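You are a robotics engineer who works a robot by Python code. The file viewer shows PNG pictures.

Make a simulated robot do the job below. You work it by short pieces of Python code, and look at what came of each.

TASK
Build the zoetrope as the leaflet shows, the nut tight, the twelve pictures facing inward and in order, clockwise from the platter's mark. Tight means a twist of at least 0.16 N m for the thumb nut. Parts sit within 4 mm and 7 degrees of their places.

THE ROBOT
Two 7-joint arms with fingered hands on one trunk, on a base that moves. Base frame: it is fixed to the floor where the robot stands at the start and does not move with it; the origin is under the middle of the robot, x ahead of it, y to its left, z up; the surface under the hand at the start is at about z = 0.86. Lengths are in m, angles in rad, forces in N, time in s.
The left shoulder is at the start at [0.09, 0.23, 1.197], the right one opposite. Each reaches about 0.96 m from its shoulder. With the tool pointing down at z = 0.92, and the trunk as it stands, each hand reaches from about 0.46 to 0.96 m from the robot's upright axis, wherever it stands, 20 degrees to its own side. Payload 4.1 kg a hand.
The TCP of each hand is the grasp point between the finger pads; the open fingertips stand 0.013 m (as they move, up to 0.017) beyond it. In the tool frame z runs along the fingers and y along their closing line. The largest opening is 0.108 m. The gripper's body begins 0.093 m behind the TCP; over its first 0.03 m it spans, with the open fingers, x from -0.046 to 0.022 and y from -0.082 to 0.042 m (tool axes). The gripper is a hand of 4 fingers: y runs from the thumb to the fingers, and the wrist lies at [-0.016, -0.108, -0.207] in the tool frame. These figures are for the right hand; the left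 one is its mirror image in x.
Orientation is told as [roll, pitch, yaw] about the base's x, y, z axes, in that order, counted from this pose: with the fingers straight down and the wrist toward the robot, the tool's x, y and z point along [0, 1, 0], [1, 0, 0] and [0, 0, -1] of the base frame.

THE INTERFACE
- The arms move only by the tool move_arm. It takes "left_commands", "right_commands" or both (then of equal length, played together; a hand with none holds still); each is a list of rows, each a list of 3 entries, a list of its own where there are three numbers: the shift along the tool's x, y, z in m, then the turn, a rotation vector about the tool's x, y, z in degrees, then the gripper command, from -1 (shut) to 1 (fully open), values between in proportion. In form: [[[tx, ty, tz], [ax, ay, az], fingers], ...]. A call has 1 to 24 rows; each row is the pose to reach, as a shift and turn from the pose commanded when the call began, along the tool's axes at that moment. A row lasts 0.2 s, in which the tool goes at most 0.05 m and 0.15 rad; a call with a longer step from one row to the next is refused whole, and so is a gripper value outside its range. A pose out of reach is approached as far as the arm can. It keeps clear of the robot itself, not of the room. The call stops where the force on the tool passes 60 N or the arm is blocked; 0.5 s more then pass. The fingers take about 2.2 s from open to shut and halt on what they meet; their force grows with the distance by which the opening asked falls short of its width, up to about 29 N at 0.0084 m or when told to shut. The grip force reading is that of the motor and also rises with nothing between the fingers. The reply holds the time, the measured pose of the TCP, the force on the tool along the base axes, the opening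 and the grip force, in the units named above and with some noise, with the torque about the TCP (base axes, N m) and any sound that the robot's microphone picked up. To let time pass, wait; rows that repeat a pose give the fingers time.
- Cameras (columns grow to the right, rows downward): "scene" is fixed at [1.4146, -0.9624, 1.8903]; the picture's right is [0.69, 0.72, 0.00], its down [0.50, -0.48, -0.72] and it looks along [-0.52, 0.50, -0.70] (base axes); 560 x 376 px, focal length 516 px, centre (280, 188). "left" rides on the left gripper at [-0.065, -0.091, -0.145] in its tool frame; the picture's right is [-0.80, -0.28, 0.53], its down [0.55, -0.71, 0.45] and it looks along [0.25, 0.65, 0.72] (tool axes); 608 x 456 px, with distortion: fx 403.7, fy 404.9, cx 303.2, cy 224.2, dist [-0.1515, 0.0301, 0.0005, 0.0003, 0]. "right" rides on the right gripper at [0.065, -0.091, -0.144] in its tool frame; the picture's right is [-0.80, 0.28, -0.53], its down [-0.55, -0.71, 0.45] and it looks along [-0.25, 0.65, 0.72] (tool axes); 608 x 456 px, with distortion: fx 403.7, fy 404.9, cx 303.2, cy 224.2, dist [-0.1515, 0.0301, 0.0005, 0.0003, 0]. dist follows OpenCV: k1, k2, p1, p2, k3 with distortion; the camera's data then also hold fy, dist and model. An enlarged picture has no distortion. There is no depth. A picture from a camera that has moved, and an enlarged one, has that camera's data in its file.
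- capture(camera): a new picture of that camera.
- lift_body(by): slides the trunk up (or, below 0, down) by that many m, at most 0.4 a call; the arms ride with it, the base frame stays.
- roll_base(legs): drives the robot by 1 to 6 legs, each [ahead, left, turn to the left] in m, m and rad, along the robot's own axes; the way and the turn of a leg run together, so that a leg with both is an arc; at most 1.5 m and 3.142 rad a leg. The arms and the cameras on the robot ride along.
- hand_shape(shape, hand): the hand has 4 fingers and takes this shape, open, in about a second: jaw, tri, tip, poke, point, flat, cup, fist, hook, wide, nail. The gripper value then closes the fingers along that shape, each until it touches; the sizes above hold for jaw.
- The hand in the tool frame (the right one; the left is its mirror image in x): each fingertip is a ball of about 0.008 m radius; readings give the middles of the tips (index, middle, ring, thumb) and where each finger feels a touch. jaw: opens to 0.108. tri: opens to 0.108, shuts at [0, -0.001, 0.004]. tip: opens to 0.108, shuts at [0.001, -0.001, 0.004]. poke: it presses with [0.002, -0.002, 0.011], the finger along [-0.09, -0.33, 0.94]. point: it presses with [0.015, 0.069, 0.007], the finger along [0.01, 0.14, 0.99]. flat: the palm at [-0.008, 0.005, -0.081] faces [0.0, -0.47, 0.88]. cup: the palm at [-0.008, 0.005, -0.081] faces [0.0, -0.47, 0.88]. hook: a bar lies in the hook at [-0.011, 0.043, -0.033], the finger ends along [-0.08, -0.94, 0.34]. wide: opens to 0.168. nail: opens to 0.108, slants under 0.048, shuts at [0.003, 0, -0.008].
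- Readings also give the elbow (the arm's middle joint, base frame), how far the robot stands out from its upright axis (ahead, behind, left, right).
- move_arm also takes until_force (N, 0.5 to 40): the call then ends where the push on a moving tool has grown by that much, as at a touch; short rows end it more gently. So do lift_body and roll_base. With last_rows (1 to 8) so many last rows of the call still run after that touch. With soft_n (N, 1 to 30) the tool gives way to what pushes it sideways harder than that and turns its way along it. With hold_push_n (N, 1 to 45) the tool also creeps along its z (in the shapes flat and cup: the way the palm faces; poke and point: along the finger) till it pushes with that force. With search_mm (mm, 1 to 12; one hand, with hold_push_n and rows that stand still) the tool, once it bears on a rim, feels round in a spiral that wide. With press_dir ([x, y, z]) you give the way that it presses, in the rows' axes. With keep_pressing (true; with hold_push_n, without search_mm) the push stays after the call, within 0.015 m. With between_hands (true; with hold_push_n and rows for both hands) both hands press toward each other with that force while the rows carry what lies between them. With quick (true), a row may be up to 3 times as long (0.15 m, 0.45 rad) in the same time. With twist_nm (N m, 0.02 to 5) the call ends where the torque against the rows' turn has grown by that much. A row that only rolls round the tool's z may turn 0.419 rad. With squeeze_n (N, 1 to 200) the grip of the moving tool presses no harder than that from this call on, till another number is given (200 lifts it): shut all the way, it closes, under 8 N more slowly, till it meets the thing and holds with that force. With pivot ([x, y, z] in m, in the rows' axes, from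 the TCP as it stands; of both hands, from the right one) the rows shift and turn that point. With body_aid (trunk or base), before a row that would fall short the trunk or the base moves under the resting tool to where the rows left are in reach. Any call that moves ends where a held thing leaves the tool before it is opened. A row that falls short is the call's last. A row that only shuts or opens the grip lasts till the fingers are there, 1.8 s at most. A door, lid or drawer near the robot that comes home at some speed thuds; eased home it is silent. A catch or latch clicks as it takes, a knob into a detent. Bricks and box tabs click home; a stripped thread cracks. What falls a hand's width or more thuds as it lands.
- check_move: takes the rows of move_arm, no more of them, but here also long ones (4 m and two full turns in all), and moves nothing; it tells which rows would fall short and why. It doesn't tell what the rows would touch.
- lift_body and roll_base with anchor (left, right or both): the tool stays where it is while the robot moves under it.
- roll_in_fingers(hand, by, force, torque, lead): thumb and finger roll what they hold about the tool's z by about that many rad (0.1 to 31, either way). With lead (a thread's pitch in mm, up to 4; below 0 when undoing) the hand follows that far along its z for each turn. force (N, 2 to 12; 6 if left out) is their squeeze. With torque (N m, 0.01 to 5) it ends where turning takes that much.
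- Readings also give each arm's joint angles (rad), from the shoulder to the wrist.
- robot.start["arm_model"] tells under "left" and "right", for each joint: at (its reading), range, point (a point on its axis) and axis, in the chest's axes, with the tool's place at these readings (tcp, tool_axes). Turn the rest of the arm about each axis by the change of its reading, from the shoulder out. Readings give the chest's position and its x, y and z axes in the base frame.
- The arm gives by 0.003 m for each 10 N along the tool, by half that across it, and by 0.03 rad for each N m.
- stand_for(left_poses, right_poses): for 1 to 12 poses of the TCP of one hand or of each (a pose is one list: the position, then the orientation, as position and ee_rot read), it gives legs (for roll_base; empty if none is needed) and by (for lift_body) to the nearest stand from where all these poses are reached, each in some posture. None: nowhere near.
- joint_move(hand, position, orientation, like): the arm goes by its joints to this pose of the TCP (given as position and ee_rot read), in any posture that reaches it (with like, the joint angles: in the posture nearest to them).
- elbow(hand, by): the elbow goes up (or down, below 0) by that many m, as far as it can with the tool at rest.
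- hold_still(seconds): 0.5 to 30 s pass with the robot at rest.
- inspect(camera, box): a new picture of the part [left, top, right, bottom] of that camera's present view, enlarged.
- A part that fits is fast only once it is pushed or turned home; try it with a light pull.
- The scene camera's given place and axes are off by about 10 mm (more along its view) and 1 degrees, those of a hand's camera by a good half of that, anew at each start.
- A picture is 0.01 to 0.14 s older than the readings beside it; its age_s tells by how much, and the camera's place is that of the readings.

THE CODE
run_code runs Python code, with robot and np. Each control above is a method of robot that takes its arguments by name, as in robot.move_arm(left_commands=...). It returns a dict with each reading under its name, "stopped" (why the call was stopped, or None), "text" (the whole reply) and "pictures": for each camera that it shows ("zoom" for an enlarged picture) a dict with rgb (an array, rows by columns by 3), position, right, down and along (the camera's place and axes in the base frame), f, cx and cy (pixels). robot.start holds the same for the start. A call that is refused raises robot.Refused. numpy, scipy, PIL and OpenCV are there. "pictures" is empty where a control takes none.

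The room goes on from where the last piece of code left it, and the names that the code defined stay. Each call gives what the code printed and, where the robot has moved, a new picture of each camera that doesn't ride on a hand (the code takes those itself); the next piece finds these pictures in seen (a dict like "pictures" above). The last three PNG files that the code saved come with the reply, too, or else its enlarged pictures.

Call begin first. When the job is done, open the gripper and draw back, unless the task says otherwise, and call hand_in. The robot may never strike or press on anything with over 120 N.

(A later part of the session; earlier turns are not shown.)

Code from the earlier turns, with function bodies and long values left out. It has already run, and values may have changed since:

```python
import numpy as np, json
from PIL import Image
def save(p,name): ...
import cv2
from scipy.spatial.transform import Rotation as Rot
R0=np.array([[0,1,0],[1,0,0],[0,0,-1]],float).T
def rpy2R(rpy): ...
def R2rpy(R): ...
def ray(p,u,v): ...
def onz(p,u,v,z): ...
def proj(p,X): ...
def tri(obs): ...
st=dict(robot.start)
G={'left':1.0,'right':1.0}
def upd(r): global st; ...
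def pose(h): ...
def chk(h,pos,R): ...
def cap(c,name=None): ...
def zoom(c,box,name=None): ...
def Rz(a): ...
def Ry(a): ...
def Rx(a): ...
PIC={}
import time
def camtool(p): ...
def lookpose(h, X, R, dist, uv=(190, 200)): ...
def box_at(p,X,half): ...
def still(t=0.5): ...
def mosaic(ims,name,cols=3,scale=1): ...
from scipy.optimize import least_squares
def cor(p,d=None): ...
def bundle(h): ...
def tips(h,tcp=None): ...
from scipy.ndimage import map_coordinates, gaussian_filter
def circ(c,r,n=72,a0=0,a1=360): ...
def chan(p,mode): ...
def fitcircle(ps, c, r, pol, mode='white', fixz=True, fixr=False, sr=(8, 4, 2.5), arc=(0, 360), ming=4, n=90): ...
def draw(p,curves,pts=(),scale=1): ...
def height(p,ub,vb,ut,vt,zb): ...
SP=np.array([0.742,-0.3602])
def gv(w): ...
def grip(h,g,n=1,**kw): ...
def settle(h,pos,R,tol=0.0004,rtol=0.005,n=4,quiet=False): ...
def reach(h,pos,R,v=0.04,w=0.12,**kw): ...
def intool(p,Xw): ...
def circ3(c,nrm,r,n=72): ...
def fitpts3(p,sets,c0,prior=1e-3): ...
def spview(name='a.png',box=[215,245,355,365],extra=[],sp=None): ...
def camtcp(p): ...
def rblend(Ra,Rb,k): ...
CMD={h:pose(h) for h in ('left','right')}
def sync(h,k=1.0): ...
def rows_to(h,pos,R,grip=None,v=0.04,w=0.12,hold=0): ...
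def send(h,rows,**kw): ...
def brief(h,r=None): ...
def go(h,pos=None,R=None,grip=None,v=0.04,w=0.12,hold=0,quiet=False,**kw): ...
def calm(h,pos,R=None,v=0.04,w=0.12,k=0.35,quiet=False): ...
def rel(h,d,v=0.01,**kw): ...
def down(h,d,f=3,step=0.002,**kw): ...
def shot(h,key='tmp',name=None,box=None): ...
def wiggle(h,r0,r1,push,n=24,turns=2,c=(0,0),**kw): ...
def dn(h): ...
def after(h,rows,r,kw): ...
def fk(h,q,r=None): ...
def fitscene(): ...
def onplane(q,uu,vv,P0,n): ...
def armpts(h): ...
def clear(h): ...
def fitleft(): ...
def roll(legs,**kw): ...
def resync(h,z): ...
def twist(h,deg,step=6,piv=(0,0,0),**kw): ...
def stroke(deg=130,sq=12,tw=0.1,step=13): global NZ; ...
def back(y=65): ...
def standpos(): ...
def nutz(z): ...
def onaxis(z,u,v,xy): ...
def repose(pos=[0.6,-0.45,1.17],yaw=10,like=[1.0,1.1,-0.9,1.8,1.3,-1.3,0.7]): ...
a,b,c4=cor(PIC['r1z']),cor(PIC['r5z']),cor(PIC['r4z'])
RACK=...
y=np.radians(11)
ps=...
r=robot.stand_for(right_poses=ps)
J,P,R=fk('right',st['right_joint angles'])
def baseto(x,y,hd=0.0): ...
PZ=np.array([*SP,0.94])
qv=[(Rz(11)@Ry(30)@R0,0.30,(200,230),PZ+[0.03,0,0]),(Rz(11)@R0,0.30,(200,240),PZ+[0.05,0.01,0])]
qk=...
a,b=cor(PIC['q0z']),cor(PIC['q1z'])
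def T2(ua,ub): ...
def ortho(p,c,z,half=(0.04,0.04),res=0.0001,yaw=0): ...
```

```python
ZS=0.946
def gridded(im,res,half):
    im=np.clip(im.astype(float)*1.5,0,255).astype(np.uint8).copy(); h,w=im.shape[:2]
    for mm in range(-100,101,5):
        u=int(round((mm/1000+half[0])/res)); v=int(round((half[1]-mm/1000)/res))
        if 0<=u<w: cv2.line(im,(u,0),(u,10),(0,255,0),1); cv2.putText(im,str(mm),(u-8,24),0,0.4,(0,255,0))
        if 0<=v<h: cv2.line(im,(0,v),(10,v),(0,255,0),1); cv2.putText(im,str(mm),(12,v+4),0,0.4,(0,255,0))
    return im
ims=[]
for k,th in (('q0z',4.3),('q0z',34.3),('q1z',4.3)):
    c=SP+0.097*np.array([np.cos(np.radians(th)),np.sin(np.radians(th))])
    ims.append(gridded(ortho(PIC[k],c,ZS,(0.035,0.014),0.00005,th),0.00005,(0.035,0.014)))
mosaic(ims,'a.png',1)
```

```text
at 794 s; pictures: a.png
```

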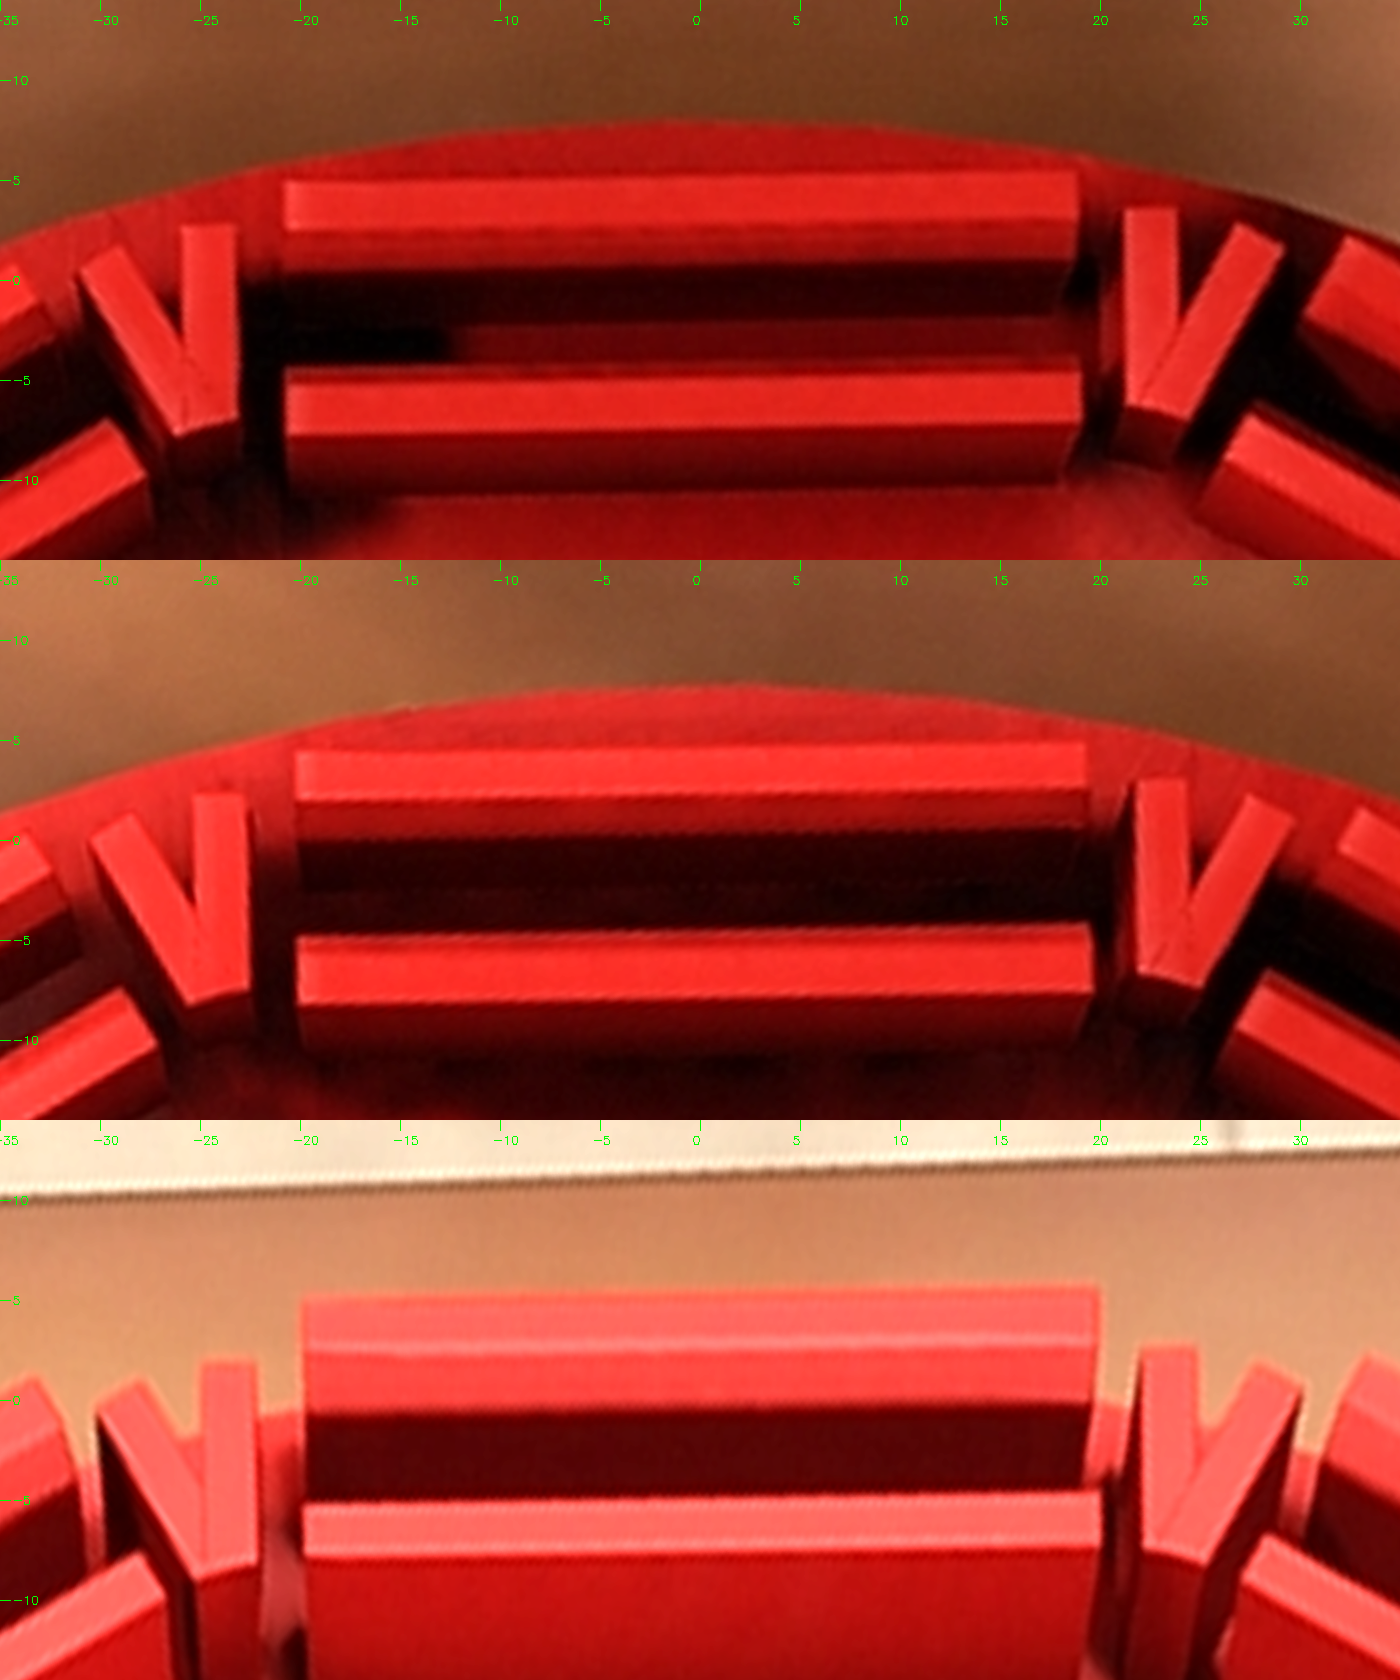

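```python
RY=11.0; Rr=Rz(RY)@R0
def rackc(n): return np.array([*RACK[n],0.976])+0.002*Rr[:,1]
go('right',[0.62,-0.33,1.10],Rr,quiet=True)
baseto(-0.07,-0.30)
c=rackc(1)
print(chk('right',[c[0],c[1],1.10],Rr)['text'][:200])
calm('right',[c[0],c[1],1.06],Rr,k=0.5); print(clear('right'),st['right_joint angles'])
calm('right',[c[0],c[1],1.0],Rr,v=0.015,k=0.5); print(clear('right'),st['right_joint angles'])
z=shot('right','tmp',None,[170,220,410,420])
def prect(c,R,w=0.044,h=0.11,dy=-0.002):
    # c: top centre, R columns: x along width, y normal, z down
    return np.array([c+R@[sx*w/2,dy,zz] for sx,zz in [(1,0),(-1,0),(-1,h),(1,h)]])
def poly(P,n=10): return np.vstack([np.linspace(a,b,n) for a,b in zip(P,np.roll(P,-1,0))])
Image.fromarray(draw(z,[poly(prect(c,Rr)),poly(prect(c,Rr,h=0.0,dy=0.002))],tips('right',z['ctcp']),2)).save('a.png')
```

```text
None [-0.0674, -0.3041, -0.006]
every row is in reach
right fingertips at the last pose, as now bent (base frame): [[0.46, -0.215, 1.097], [0.463, -0.232, 1.097], [0.436, -0.256, 1.16], [0.417, -0.233, 1.098]]
r t 800.3 p [ 0.4376 -0.23    1.0579] d [-1.8 -3.4 -2.1] rot [-0.001  0.002  0.193] F [ 0.2  0.1 -0.4] T [0.02 0.01 0.02] w 0.0296 gf 0.0
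(np.float64(0.179), array([ 0.4376, -0.23  ,  1.0579])) [1.501, 0.553, -1.223, 2.217, 0.977, -1.698, 1.707]
r t 802.1 p [ 0.4393 -0.2284  1.0023] d [-0.1 -1.8  2.3] rot [-0.001  0.002  0.193] F [0.3 0.3 0.1] T [-0.01  0.02  0.03] w 0.0296 gf 0.0
(np.float64(0.186), array([ 0.4393, -0.2284,  1.0023])) [1.419, 0.525, -1.318, 2.206, 0.843, -1.66, 1.726]
at 802 s; pictures: scene, a.png
```

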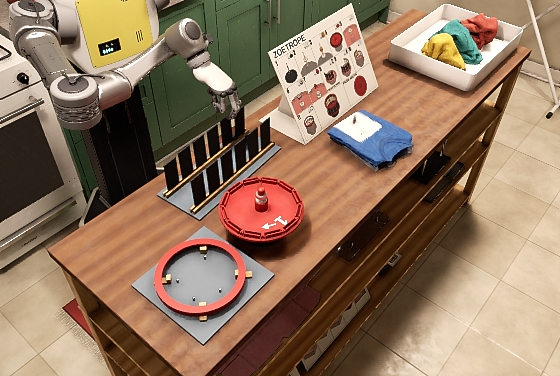

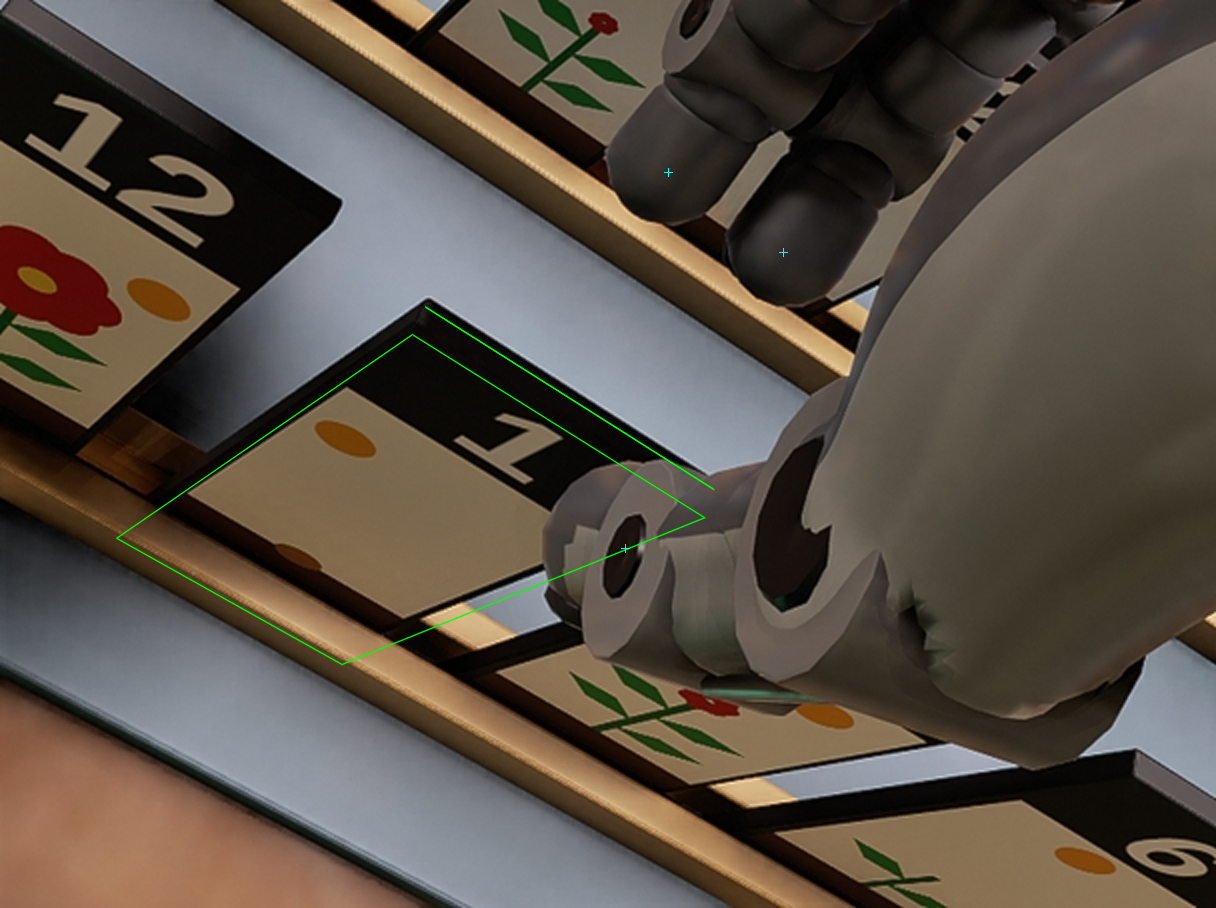

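```python
r=go('right',[CMD['right'][0][0]+0.0005,CMD['right'][0][1]+0.001,0.967],None,v=0.004,until_force=3)
if not r['stopped']:
    z0=shot('right','tmp',None,[170,220,410,420])
    r=send('right',[[[0,0,0],[0,0,0],-1]]*3,squeeze_n=15); brief('right'); print(r['right_fingertips'],r.get('right_touch'))
    z1=shot('right','tmp',None,[170,220,410,420])
    r=rel('right',[0,0,0.03],v=0.004,until_force=6); print(r['right_fingertips'],r.get('right_touch')); still()
    z2=shot('right','held',None,[170,220,410,420])
    mosaic([z0,z1,z2],'a.png',3)
```

```text
r t 804.2 p [ 0.4412 -0.2259  0.9698] d [1.4 0.6 2.8] rot [-0.001  0.002  0.195] F [ 0.3 -0.4  0.5] T [-0.03 -0.01  0.  ] w 0.0296 gf 0.1
r t 806.3 p [ 0.4413 -0.226   0.9698] d [1.5 0.5 2.8] rot [-0.001  0.     0.195] F [ 0.3 -0.1  0.5] T [0.02 0.02 0.03] w 0.0006 gf 14.9
[[0.0095, 0.0059, 0.0046], [-0.009, 0.0061, 0.0038], [-0.0261, -0.0078, -0.0644], [0.0011, -0.0089, 0.0033]] [[0.009, 0.0014, 0.0041], [-0.0084, -0.0003, 0.0044], None, [0.001, -0.0037, 0.0026]]
r t 808.4 p [ 0.4398 -0.2258  0.9976] d [-0.   0.7  0.6] rot [-0.001  0.     0.195] F [-0.2  0.7 -0.4] T [ 0.02  0.   -0.01] w 0.0007 gf 14.9
[[0.0084, 0.0069, 0.0038], [-0.0097, 0.0048, 0.0034], [-0.0263, -0.0058, -0.0702], [0.0011, -0.0089, 0.0033]] [[0.0097, 0.0032, 0.0049], [-0.0091, 0.0002, 0.0045], None, [-0.0005, -0.003, 0.0033]]
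at 809 s; pictures: scene, a.png
```

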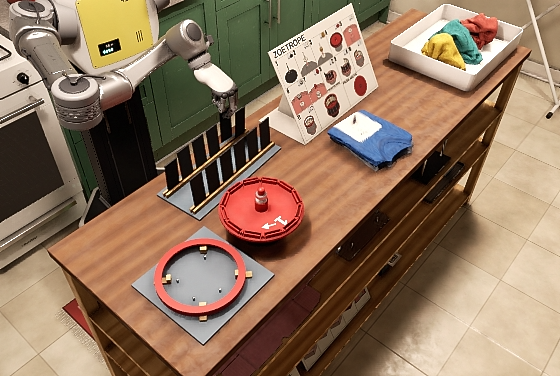

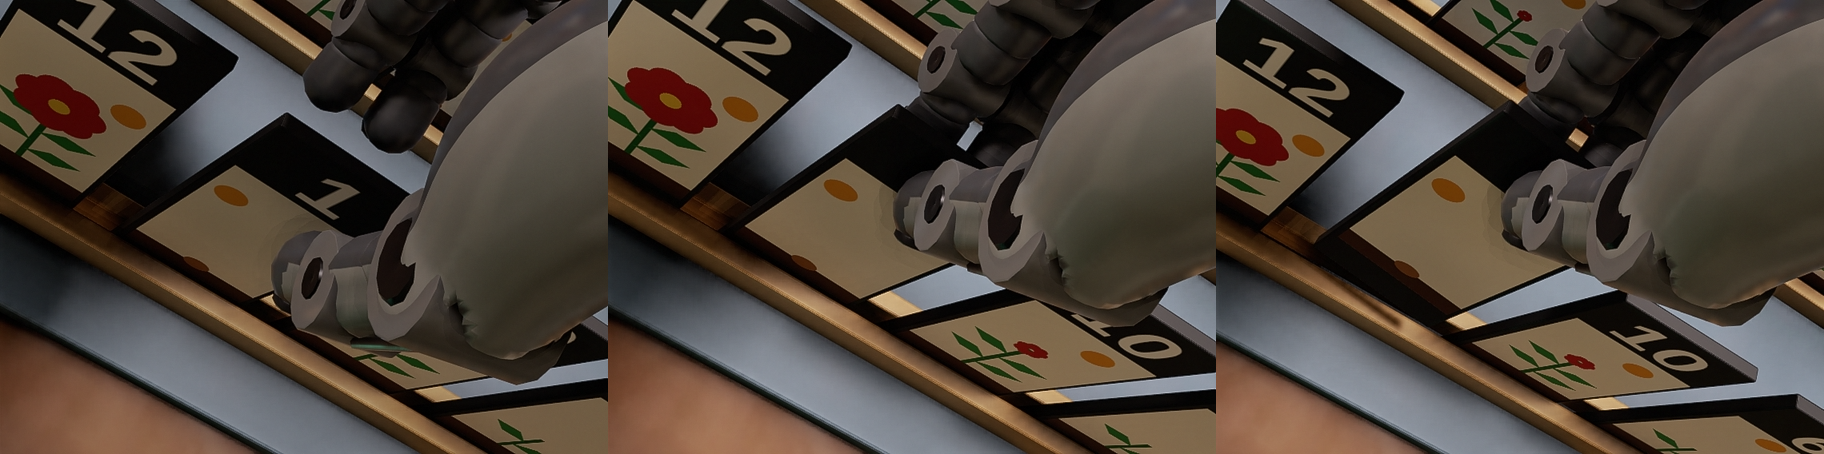

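```python
RS=0.096
def slotpos(th,z,c=None):
    c=SP if c is None else c
    return np.array([c[0]+RS*np.cos(np.radians(th)),c[1]+RS*np.sin(np.radians(th)),z])
def carry_to(th,near):
    P=CMD['right'][0]
    go('right',[P[0]+(0.03 if near else 0),P[1],1.10],None,v=0.02,quiet=True)
    go('right',[P[0]+(0.10 if near else 0.03),P[1],1.175],None,v=0.025,quiet=True)
    if near: baseto(0.025,-0.30)
    go('right',slotpos(th,1.175),Rz(th)@R0,v=0.035,hold=1,quiet=True); still(); sync('right',0.6)
    calm('right',slotpos(th,1.075),Rz(th)@R0,v=0.02,k=0.4); print(st['right_joint angles'])
TH=5.0
carry_to(TH,True)
z=shot('right','ins',None,[130,230,350,420])
Pc,Rc=z['ctcp']
Image.fromarray(draw(z,[poly(prect(Pc+Rc@[0,0,-0.008],Rc))],[slotpos(TH,ZS)],2)).save('a.png')
```

```text
None [0.0224, -0.2961, 0.001]
r t 820.5 p [ 0.8384 -0.3509  1.0744] d [ 0.8  0.9 -0.6] rot [ 0.001 -0.002  0.09 ] F [-0.3 -0.2  0.6] T [0.   0.02 0.05] w 0.0016 gf 14.4
[1.513, 0.553, -1.168, 1.26, 1.045, -1.286, 0.962]
at 820 s; pictures: scene, a.png
```

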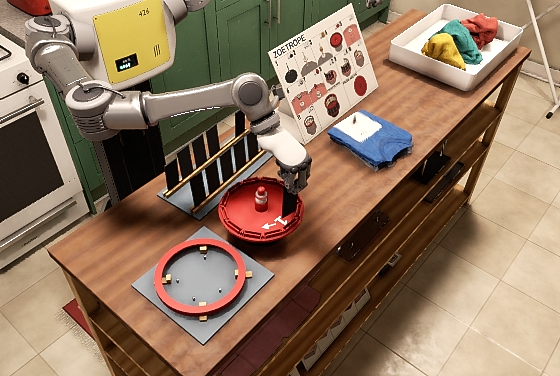

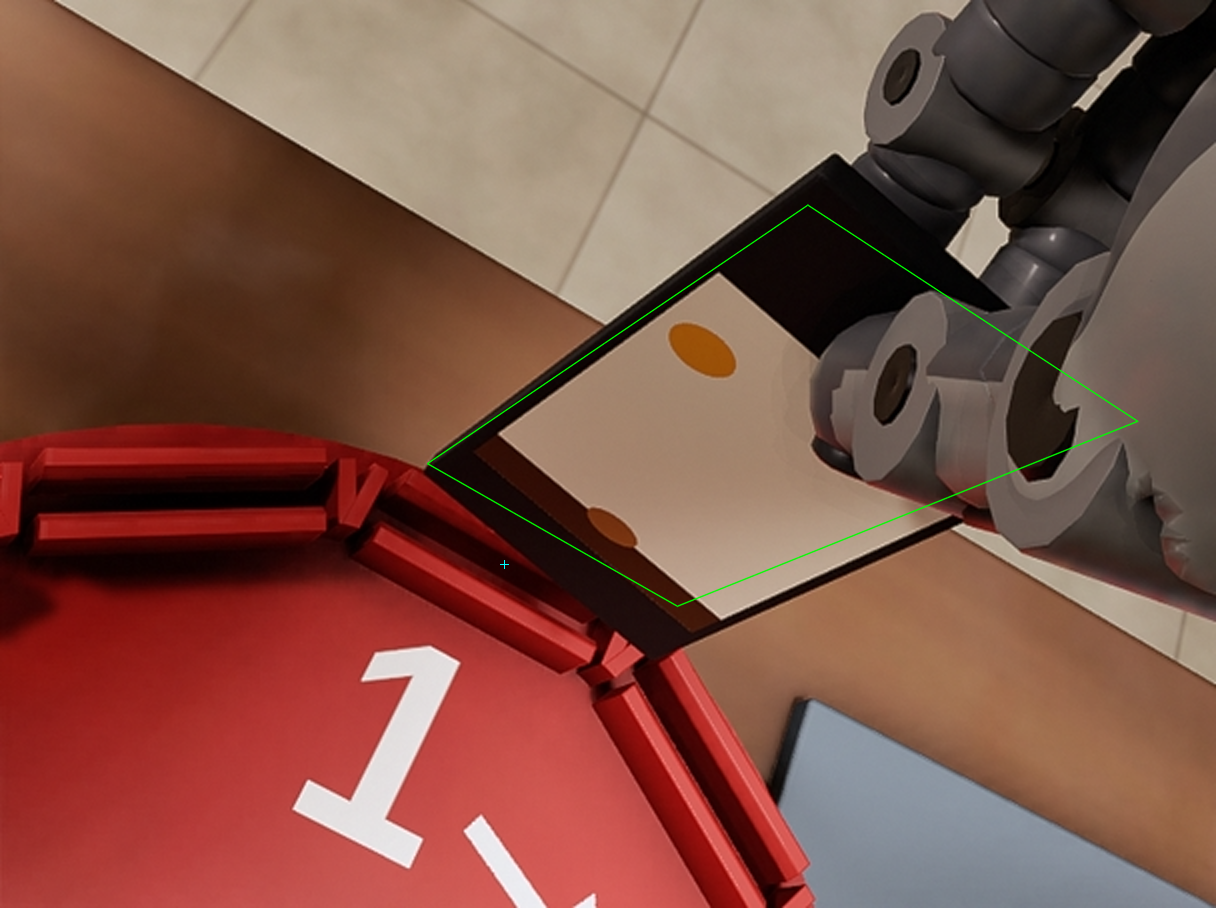

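```python
def px(u,v): return ((u+.5)/2-.5,(v+.5)/2-.5)
q=cor(z)
def ppose(x,Pc,Rc):
    # x: top-centre in tool frame, rotvec in tool frame
    return Pc+Rc@x[:3], Rc@Rot.from_rotvec(x[3:6]).as_matrix()
def linedist(q,A,B,uv):
    a_,b_=proj(q,np.array([A,B])); t=(b_-a_)/np.linalg.norm(b_-a_); d=np.array(uv)-a_; return t[0]*d[1]-t[1]*d[0]
def res(x):
    c,R=ppose(x,Pc,Rc); h,t,cw,z1,z2,z3=x[6:]; W=0.022
    L_=lambda *v:c+R@np.array(v)
    out=[]
    for Xw,uv in [(L_(W,t/2,0),(836,154)),(L_(W,-t/2,h),(425,468)),(L_(-W,-t/2,h),(650,659)),(L_(cw,-t/2,z1),(719,273)),(L_(cw,-t/2,z2),(497,433)),(L_(-cw,-t/2,z2),(722,621)),(L_(cw,-t/2,z3),(473,452)),(L_(-cw,-t/2,z3),(694,633))]:
        out+=list(proj(q,Xw)[0]-px(*uv))
    for A,B,uv in [(L_(cw,-t/2,z1),L_(-cw,-t/2,z1),(818,358)),(L_(-cw,-t/2,z1),L_(-cw,-t/2,z2),(948,515)),(L_(-W,-t/2,0),L_(-W,-t/2,h),(965,522)),(L_(W,t/2,0),L_(-W,t/2,0),(1005,307)),(L_(W,t/2,0),L_(W,t/2,h),(602,326))]:
        out.append(linedist(q,A,B,px(*uv)))
    return np.array(out)
s=least_squares(res,[0,0,-0.008,0,0,0,0.11,0.004,0.021,0.025,0.088,0.096],x_scale=0.001); print(s.x,np.degrees(s.x[3:6]),s.fun.round(1))
c,R=ppose(s.x,Pc,Rc); print('bottom centre',c+R@[0,0,s.x[6]],Rc.T@(c+R@[0,0,s.x[6]]-Pc)); print(st['right_fingertips'],st['right_touch'])
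```

```text
[-0.0017  0.0021 -0.003   0.062   0.0081  0.1721  0.1049  0.0059  0.0205  0.0216  0.0825  0.0906] [3.5512 0.4615 9.859 ] [-0.2 -0.  -0.1  1.6  1.4  0.6  0.4 -0.   0.  -0.5 -0.7 -0.7 -0.1 -1.4 -0.9 -0.3 -0.4  0.8 -0.4  0.1  0.2]
bottom centre [ 0.8333 -0.3509  0.9719] [-0.0003 -0.0043  0.1017]
[[0.0084, 0.0069, 0.0038], [-0.0109, 0.0034, 0.0025], [-0.0263, -0.0058, -0.0702], [0.0014, -0.0106, 0.0034]] [[0.0096, 0.0024, 0.0037], [-0.01, -0.002, 0.0032], None, [0.0, -0.004, 0.0032]]
at 820 s; pictures: none, as the robot has not moved
```

```python
sc=0.0433/0.044
PW,PH,PT,CW,Z1,Z2,Z3=0.0433/2,0.1049*sc,0.0045,0.0205*sc,0.0216*sc,0.0825*sc,0.0906*sc
def segsamples(segs,step):
    P=[];Tn=[];N=[];Ch=[]
    for A,B,nrm,ch in segs:
        A=np.array(A,float);B=np.array(B,float); n=max(2,int(np.linalg.norm(B-A)/step))
        for t in (np.arange(n)+0.5)/n: P.append(A+(B-A)*t); Tn.append((B-A)/np.linalg.norm(B-A)); N.append(nrm); Ch.append(ch)
    return np.array(P),np.array(Tn),np.array(N,float),np.array(Ch)
def fproj(q,Xw):
    d=Xw-q['position']; zc=d@q['along']
    return np.stack([q['f']*(d@q['right'])/zc+q['cx'],q['f']*(d@q['down'])/zc+q['cy']],-1)
def edgefit(z,model,tf,x0,prior_sd,srs,valid=None,ming=3,xp=None):
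    # model=(P,T,N,ch) in the object's frame; N points from bright to dark; tf(x)->(origin,R)
    q=cor(z); gs=[chan(z,'R'),chan(z,'white')]; P,Tn,N,Ch=model; x=np.array(x0,float); xp=x.copy() if xp is None else np.array(xp,float)
    for s in srs:
        o,R=tf(x); Pw=o+P@R.T; uv=fproj(q,Pw); tg=fproj(q,Pw+1e-4*Tn@R.T)-uv; nn=fproj(q,Pw+1e-4*N@R.T)-uv
        nr=np.stack([tg[:,1],-tg[:,0]],1); nr/=np.linalg.norm(nr,axis=1)[:,None]; nr*=np.sign((nn*nr).sum(1))[:,None]
        t=np.arange(-s,s+.01,0.25); g=uv[:,None]+nr[:,None]*t[None,:,None]
        val=np.where((Ch==0)[:,None],*[map_coordinates(G_,[g[...,1],g[...,0]],order=1,cval=np.nan) for G_ in gs])
        gr=np.nan_to_num(-np.gradient(val,0.25,axis=1)); k=(gr*(1-0.3*(t/s)**2)).argmax(1); ok=(gr.max(1)>ming)&(k>0)&(k<len(t)-1)
        if valid is not None: ok&=valid(uv,Pw)
        e=g[np.arange(len(P)),k][ok]; n_=nr[ok]; Pk=P[ok]
        def res(y):
            o,R=tf(y); return np.concatenate([((fproj(q,o+Pk@R.T)-e)*n_).sum(1),(y-xp)/prior_sd])
        so=least_squares(res,x,loss='soft_l1' if s>4 else 'cauchy',f_scale=0.7,x_scale=np.minimum(prior_sd,0.01)); x=so.x
    r_=np.abs(so.fun[:ok.sum()]); return x,(int(ok.sum()),int((r_<1).sum()),round(float(np.median(r_)),2))
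f_=-PT/2; TB=0.0058
PSEG=[((PW,f_+TB,0.004),(PW,f_+TB,PH-0.004),(-1,-0.5,0),0),((PW-0.002,f_,PH),(-PW+0.002,f_,PH),(0,0,-1),0),((-PW,f_,0.05),(-PW,f_,PH-0.003),(1,0,0),0),
((CW,f_,Z1+0.002),(CW,f_,Z2-0.002),(1,0,0),1),((-CW,f_,0.05),(-CW,f_,Z2-0.002),(-1,0,0),1),((CW-0.001,f_,Z1),(0.008,f_,Z1),(0,0,-1),1),((CW-0.001,f_,Z2),(-CW+0.001,f_,Z2),(0,0,1),1)]
PMOD=segsamples(PSEG,0.0008)
def fitpanel(z,x0=None):
    Pc,Rc=z['ctcp']; q=cor(z); tf=lambda x:ppose(x,Pc,Rc)
    if x0 is None:
        # coarse search on the cream field
        g=chan(z,'white'); P,Tn,N,Ch=segsamples(PSEG,0.003); gR=chan(z,'R'); best=(-1e9,None); rng=np.random.default_rng(0)
        c0=np.array([0,0,-0.008,0.03,0,0.08]); sd=np.array([0.002,0.001,0.002,0.04,0.025,0.09])
        for it in range(4):
            for y in c0+sd*rng.normal(size=(700,6)):
                o,R=tf(y); Pw=o+P@R.T; dd=0.0012*(0.7**it)*N@R.T; a_=fproj(q,Pw-dd); b_=fproj(q,Pw+dd)
                va=np.where(Ch==0,map_coordinates(gR,a_.T[::-1],order=0),map_coordinates(g,a_.T[::-1],order=0)); vb=np.where(Ch==0,map_coordinates(gR,b_.T[::-1],order=0),map_coordinates(g,b_.T[::-1],order=0))
                sc_=np.clip(va-vb,-40,40).sum()
                if sc_>best[0]: best=(sc_,y)
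            c0=best[1]; sd=sd*0.5; best=(-1e9,c0)
        x0=c0
    return edgefit(z,PMOD,tf,x0,np.array([0.005,0.003,0.005,0.2,0.2,0.3]),(6,4,2.5,2))
def slotsegs(ks):
    segs=[]
    for k in ks:
        R=Rz(30*k); L_=lambda r,t,zz=0:R@np.array([RS+r,t,zz]); er,et=R[:,0],R[:,1]; W=0.0199
        segs+=[(L_(-0.00375,-W),L_(-0.00375,W),er,0),(L_(-0.00635,-W),L_(-0.00635,W),-er,0),(L_(0.00635,-W),L_(0.00635,W),er,0),(L_(0.00375,-W),L_(0.00375,W),-er,0)]
        for sg in (1,-1):
            for r0 in (-0.00635,0.00375): segs+=[(L_(r0+0.0003,sg*W),L_(r0+0.0023,sg*W),sg*et,0)]*3
    return segs
SMOD=segsamples(slotsegs(range(-2,4)),0.002)
HANDPOLY=np.array([(608,100),(430,110),(330,170),(290,230),(272,300),(272,345),(320,365),(380,400),(608,456)],float)
def occl(z,xp=None):
    q=cor(z); Pc,Rc=z['ctcp']; m=np.ones(z['rgb'].shape[:2],np.uint8)
    hp=np.stack([(HANDPOLY[:,0]-303.2)/403.7*q['f']+q['cx'],(HANDPOLY[:,1]-224.2)/403.7*q['f']+q['cy']],1); cv2.fillPoly(m,[hp.astype(np.int32)],0)
    if xp is not None:
        c,R=ppose(xp,Pc,Rc); pts=np.array([c+R@[a_*PW,b_*PT/2,h_] for a_ in(1,-1) for b_ in(1,-1) for h_ in(0,PH)]); cv2.fillPoly(m,[cv2.convexHull(fproj(q,pts).astype(np.int32))],0)
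    m=cv2.erode(m,np.ones((7,7),np.uint8))
    return lambda uv,Pw=None: map_coordinates(m,uv.T[::-1],order=0,cval=0)>0
def fitplatter(z,th0,xp=None,span=3,c0=None):
    q=cor(z); valid=occl(z,xp); gR=chan(z,'R'); P,Tn,N,Ch=SMOD; c0=SP if c0 is None else c0
    tf=lambda x:(np.array([x[0],x[1],x[3]]),Rot.from_euler('z',x[2]).as_matrix())
    best=(-1e9,None)
    for th in np.radians(np.arange(th0-span,th0+span+.01,0.4)):
        R=Rot.from_euler('z',th).as_matrix(); P_=P@R.T; dd=0.0007*N@R.T
        for dr in np.arange(-0.003,0.0031,0.0006):
            for dt in (-0.002,-0.001,0,0.001,0.002):
                o=np.array([*c0,ZS])+Rz(th0)@[dr,dt,0]; a_=fproj(q,o+P_-dd); b_=fproj(q,o+P_+dd); v=valid(a_)
                sc_=(np.clip(map_coordinates(gR,a_.T[::-1],order=1)-map_coordinates(gR,b_.T[::-1],order=1),-20,20)*v).sum()
                if sc_>best[0]: best=(sc_,[o[0],o[1],th,ZS])
    return edgefit(z,SMOD,tf,best[1],np.array([0.003,0.003,0.05,0.0002]),(2.5,2,2),valid,ming=1.5)
def overlay(z,xp,xs,scale=2):
    Pc,Rc=z['ctcp']; cur=[]
    if xp is not None:
        c,R=ppose(xp,Pc,Rc); cur+=[np.array([c+R@a_,c+R@b_]) for a_,b_,_,_ in PSEG]
    if xs is not None:
        o=np.array([xs[0],xs[1],xs[3]]); R=Rot.from_euler('z',xs[2]).as_matrix(); cur+=[np.array([o+R@a_,o+R@b_]) for a_,b_,_,_ in slotsegs(range(-2,4))]
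    return draw(z,cur,[],scale)
t0=time.time()
z=shot('right','ins',None,[60,225,340,456])
xp,e=fitpanel(z); print(xp[:3],np.degrees(xp[3:]),e,time.time()-t0)
xs,e=fitplatter(z,TH,xp); print(xs,np.degrees(xs[2]),e,time.time()-t0)
Image.fromarray(overlay(z,xp,xs)).save('a.png')
```

```text
[-0.0005  0.0007 -0.0043] [3.8939 0.2343 9.9145] (389, 386, 0.25) 2.551661491394043
[ 0.7422 -0.3601  0.0859  0.9441] 4.919634953236175 (383, 340, 0.28) 2.94346284866333
at 820 s; pictures: a.png
```

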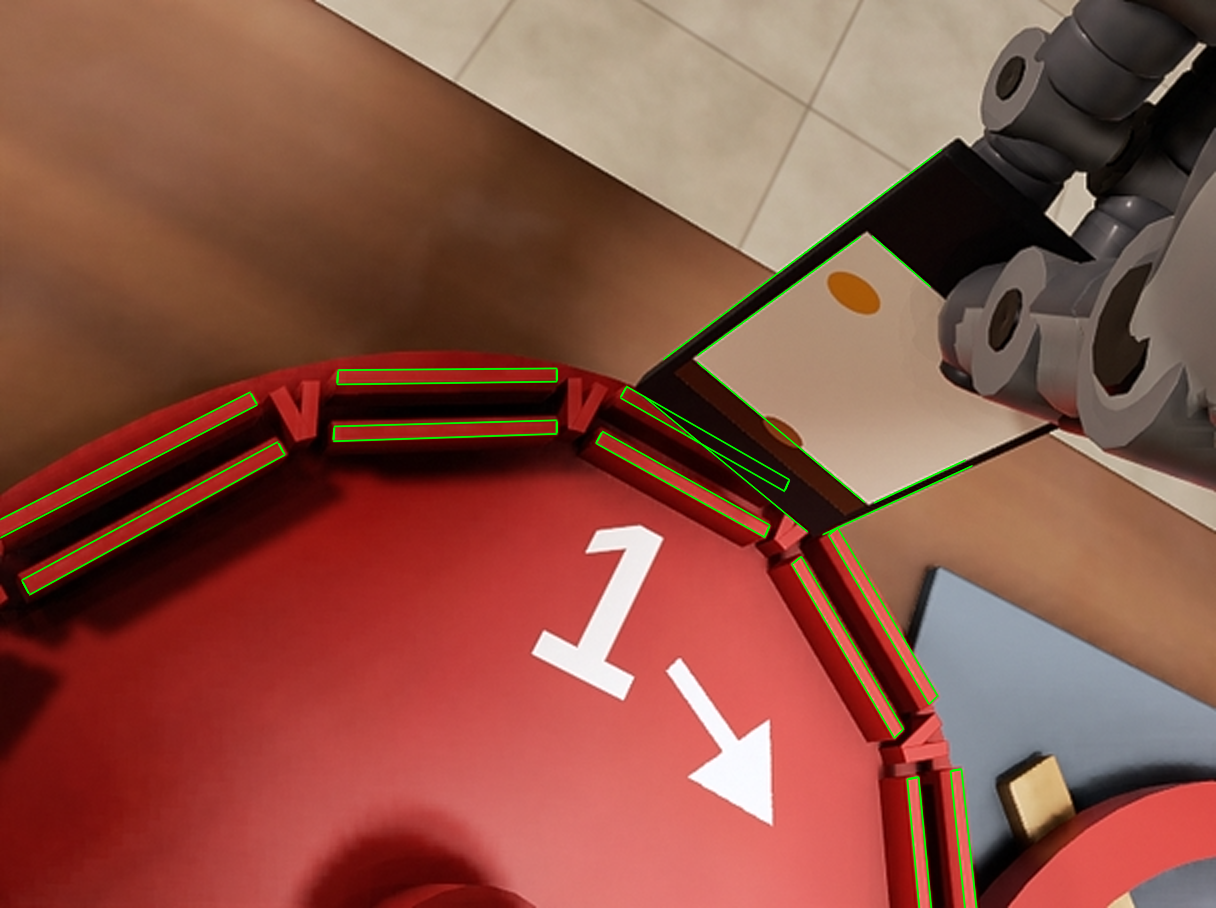

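```python
BIAS=np.zeros(3)  # radial, tangential, z
def fitplatter(z,th0,xp=None,span=3,c0=None,xs0=None):
    q=cor(z); valid=occl(z,xp); gR=chan(z,'R'); P,Tn,N,Ch=SMOD; c0=SP if c0 is None else c0
    tf=lambda x:(np.array([x[0],x[1],x[3]]),Rot.from_euler('z',x[2]).as_matrix())
    best=(-1e9,None); Z0=0.9447
    for th in np.radians(np.arange(th0-span,th0+span+.01,0.4)):
        R=Rot.from_euler('z',th).as_matrix(); P_=P@R.T; dd=0.0007*N@R.T
        for dr in np.arange(-0.003,0.0031,0.0006):
            for dt in (-0.003,-0.002,-0.001,0,0.001,0.002,0.003):
                o=np.array([*c0,Z0])+Rz(th0)@[dr,dt,0]; a_=fproj(q,o+P_-dd); b_=fproj(q,o+P_+dd); v=valid(a_)
                sc_=(np.clip(map_coordinates(gR,a_.T[::-1],order=1)-map_coordinates(gR,b_.T[::-1],order=1),-20,20)*v).sum()
                if sc_>best[0]: best=(sc_,[o[0],o[1],th,Z0])
    return edgefit(z,SMOD,tf,best[1],np.array([0.003,0.003,0.05,0.0005]),(2.5,2,2),valid,ming=1.5)
XP=None
def measure(span=2,fresh=False,quiet=False):
    global XP,XS,TH,ZI
    z=shot('right','ins',None,[60,225,340,456]); Pc,Rc=z['ctcp']; ZI=z
    XP,e1=fitpanel(z,None if fresh else XP); XS,e2=fitplatter(z,TH,XP,span); TH=float(np.degrees(XS[2]))
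    c,R=ppose(XP,Pc,Rc); b=c+R@[0,0,PH]; S=Rz(TH)
    e=S.T@(b-slotpos(TH,XS[3],XS[:2]))-BIAS; ang=np.degrees(S.T@Rot.from_matrix(R@(S@R0).T).as_rotvec())
    if not quiet: print('  meas r,t,z mm',(e*1000).round(2),'ang(r,t,z)',ang.round(1),'TH',round(TH,1),'c',XS[[0,1,3]].round(4),'inhand',(XP[:3]*1000).round(1),np.degrees(XP[3:]).round(1),e1,e2)
    return e,ang,b,R,z
def align(m,zb,dt=0,tilt=0,dr=0,v=0.005):
    e,ang,b,R,z=m; Pc,Rc=z['ctcp']; S=Rz(TH)
    Rd=S@Rx(tilt)@R0; dR=Rd@R.T; bd=b+S@(np.array([dr,dt,zb])-e)
    Pn=bd+dR@(Pc-b); P,Rh=CMD['right']
    r=go('right',P+(Pn-Pc),dR@Rh,v=v,w=0.03,hold=2,quiet=True); still(); return r
XP=xp
m=measure(); align(m,0.012); m=measure(); align(m,0.004); m=measure()
Image.fromarray(overlay(ZI,XP,XS)).save('a.png')
```

```text
meas r,t,z mm [-6.46  2.16 30.79] ang(r,t,z) [ 0.4  3.8 -9.7] TH 4.9 c [ 0.7423 -0.3601  0.9441] inhand [-0.5  0.7 -4.2] [ 3.9  0.2 10. ] (388, 385, 0.25) (386, 338, 0.26)
  meas r,t,z mm [ 0.67 -1.39 12.23] ang(r,t,z) [-0.2  0.1 -0.5] TH 5.0 c [ 0.7425 -0.3618  0.9432] inhand [-0.7  1.  -3.7] [ 4.1  0.3 10.1] (383, 359, 0.24) (354, 322, 0.28)
  meas r,t,z mm [-0.6   0.17  4.38] ang(r,t,z) [-0.2 -0.2 -0. ] TH 5.1 c [ 0.7419 -0.3613  0.9438] inhand [-0.6  0.8 -4. ] [ 3.9  0.2 10.1] (343, 340, 0.24) (366, 332, 0.27)
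at 826 s; pictures: scene, a.png
```

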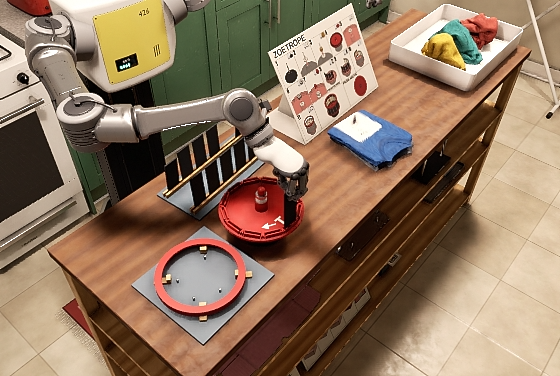

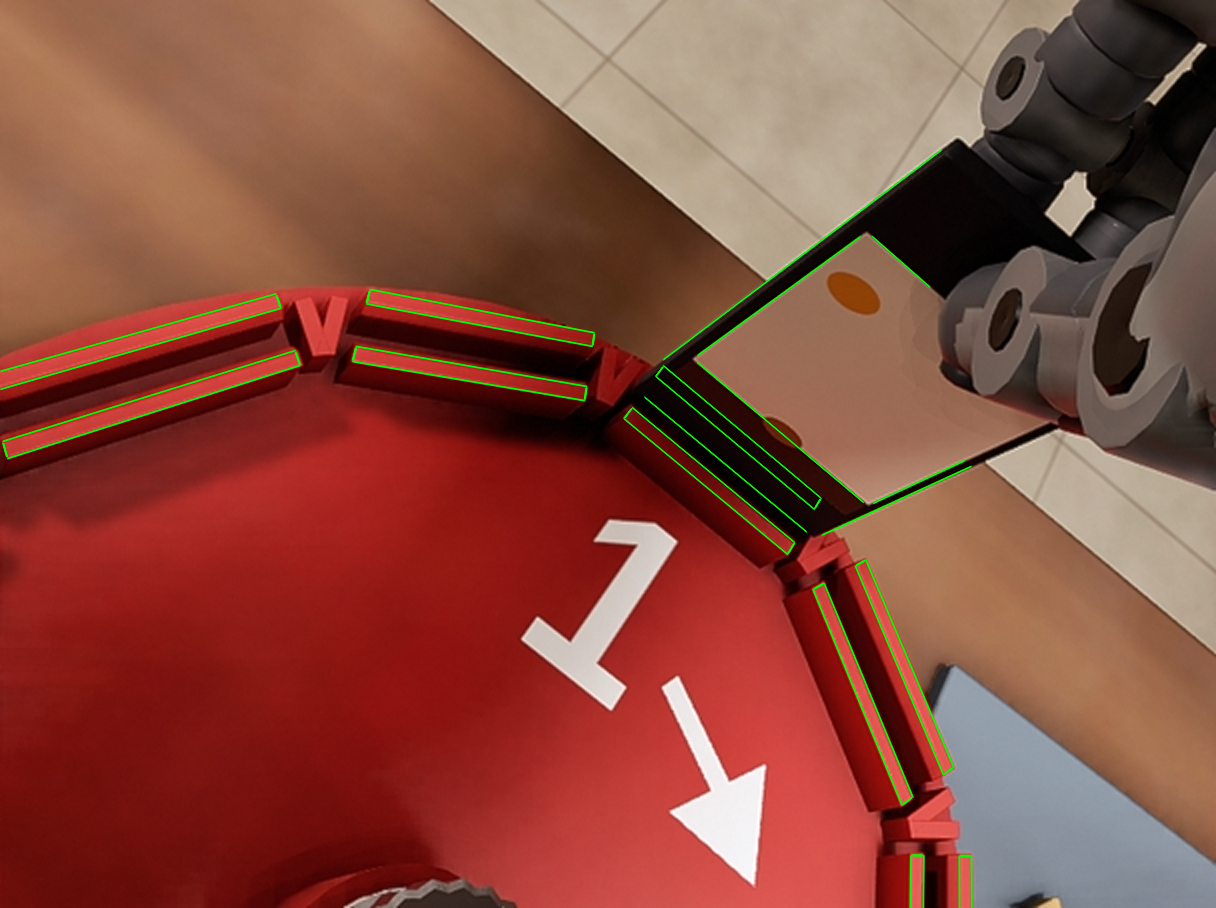

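```python
r=down('right',0.020,2.0,0.001); still()
m=measure()
Image.fromarray(overlay(ZI,XP,XS)).save('a.png')
```

```text
>> stopped in row 20 (right hand): the force on the tool changed by as much as was asked; the commanded pose now lies on the row's line, as far along as the tool got
r t 830.3 p [ 0.8368 -0.3507  1.0321] d [-0.2  0.8  0. ] rot [-0.013 -0.07   0.265] F [0.  0.1 0.6] T [ 0.    0.01 -0.01] w 0.002 gf 15.1
  meas r,t,z mm [-0.95  0.2  -9.48] ang(r,t,z) [ 0.1  0.4 -0.4] TH 5.4 c [ 0.7427 -0.3612  0.9425] inhand [-0.6  0.9 -4.1] [ 4.4  0.6 10.1] (334, 329, 0.24) (317, 287, 0.29)
at 831 s; pictures: scene, a.png
```

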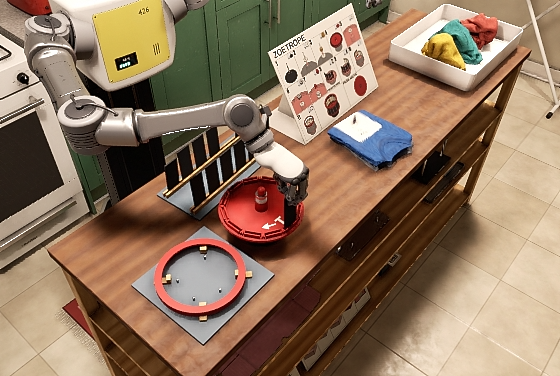

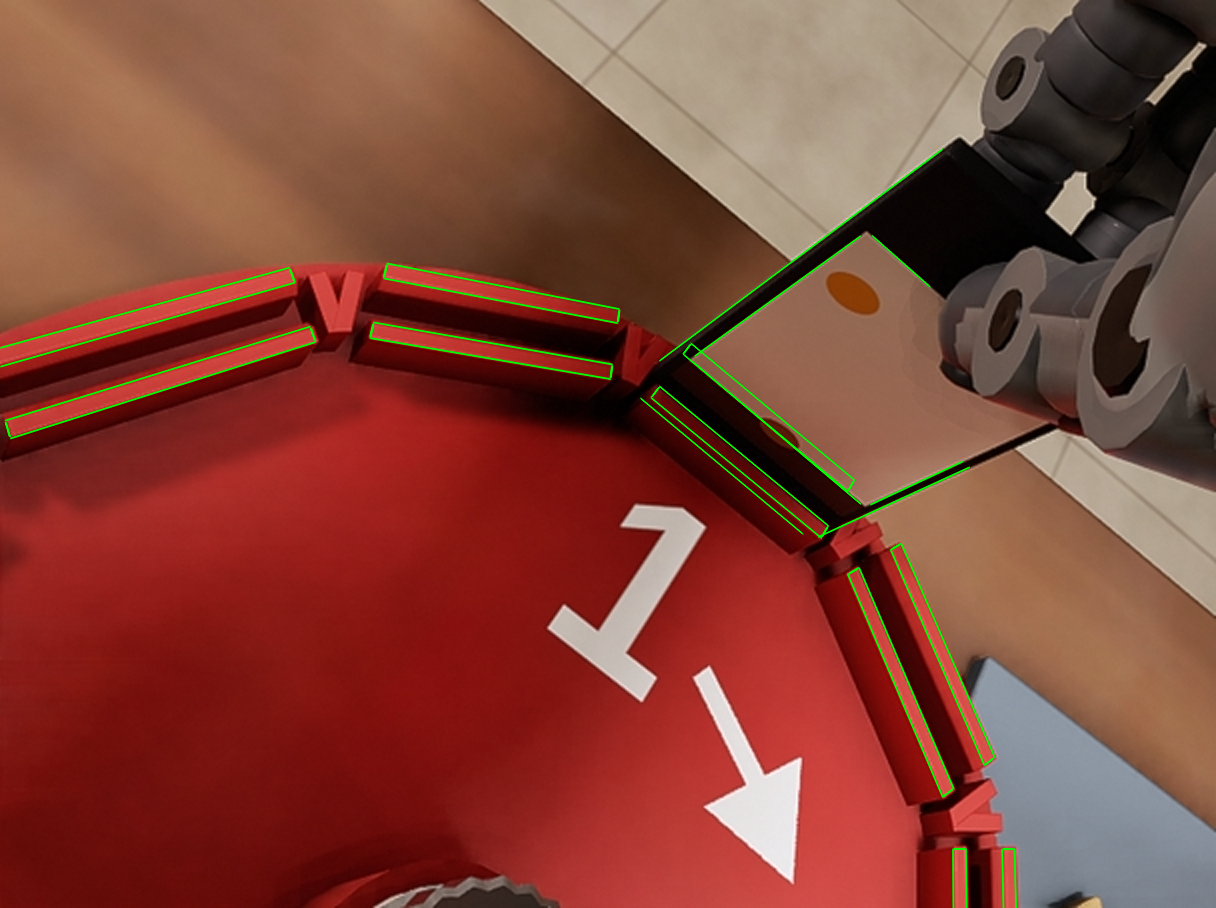

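```python
def arc(deg,step=2.5):
    P,R=CMD['right']; Pc,Rc=ZI['ctcp']; C=P+np.array([*(XS[:2]-Pc[:2]),0]); n=int(np.ceil(abs(deg)/step)); rows=[]
    for i in range(1,n+1):
        s_=i/n; s_=0.5*s_+0.5*(0.5-0.5*np.cos(np.pi*s_)); A=Rz(deg*s_); Pn=C+A@(P-C)
        rows.append([list(map(float,R.T@(Pn-P))),list(map(float,np.degrees(Rot.from_matrix(R.T@A@R).as_rotvec()))),G['right']])
    r=send('right',rows+[rows[-1]]*2); brief('right'); return r
r=go('right',None,None,hold=6,hold_push_n=4,press_dir=dn('right'))
m=measure()
rel('right',[0,0,0.0012],hold=1); 
arc(30); TH+=30; still(); m=measure(span=3)
r=grip('right',gv(0.028),2); brief('right')
rel('right',[0,0,0.045],v=0.01); still()
p=shot('right','tmp','a.png')
```

```text
r t 832.7 p [ 0.8371 -0.3512  1.0316] d [0.1 0.3 0. ] rot [-0.013 -0.07   0.265] F [-0.6  0.   3. ] T [0.01 0.02 0.01] w 0.0018 gf 14.3
  meas r,t,z mm [-1.08  0.23 -9.43] ang(r,t,z) [ 0.1  0.7 -0.3] TH 5.2 c [ 0.7431 -0.362   0.9437] inhand [-0.7  0.9 -4.4] [ 4.7  0.7 10.3] (332, 329, 0.24) (316, 293, 0.28)
r t 833.6 p [ 0.8371 -0.3512  1.0316] d [ 0.1  0.3 -1.2] rot [-0.013 -0.07   0.265] F [ 0.5 -0.3  3.7] T [ 0.03 -0.03  0.  ] w 0.0014 gf 14.7
r t 836.9 p [ 0.8199 -0.3053  1.0316] d [ 0.2 -0.1 -1.2] rot [-0.014 -0.068  0.785] F [ 0.7 -1.5  3. ] T [ 0.01  0.02 -0.01] w 0.0019 gf 15.1
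  meas r,t,z mm [  0.9   -0.23 -10.28] ang(r,t,z) [-1.  -0.3 -1.5] TH 34.9 c [ 0.7426 -0.3603  0.9435] inhand [-0.5  0.6 -4.1] [ 3.8 -0.5 11.6] (367, 313, 0.2) (315, 270, 0.37)
r t 839.0 p [ 0.8205 -0.3048  1.0298] d [ 0.8  0.4 -3. ] rot [-0.015 -0.067  0.784] F [ 0.   0.  -0.1] T [-0.02 -0.01  0.03] w 0.0293 gf 0.1
r t 840.4 p [ 0.8189 -0.3052  1.0748] d [-0.8  0.  -3. ] rot [-0.015 -0.067  0.784] F [ 0.4 -0.6 -0.2] T [-0.03  0.    0.  ] w 0.0298 gf 0.1
at 841 s; pictures: scene, a.png
```

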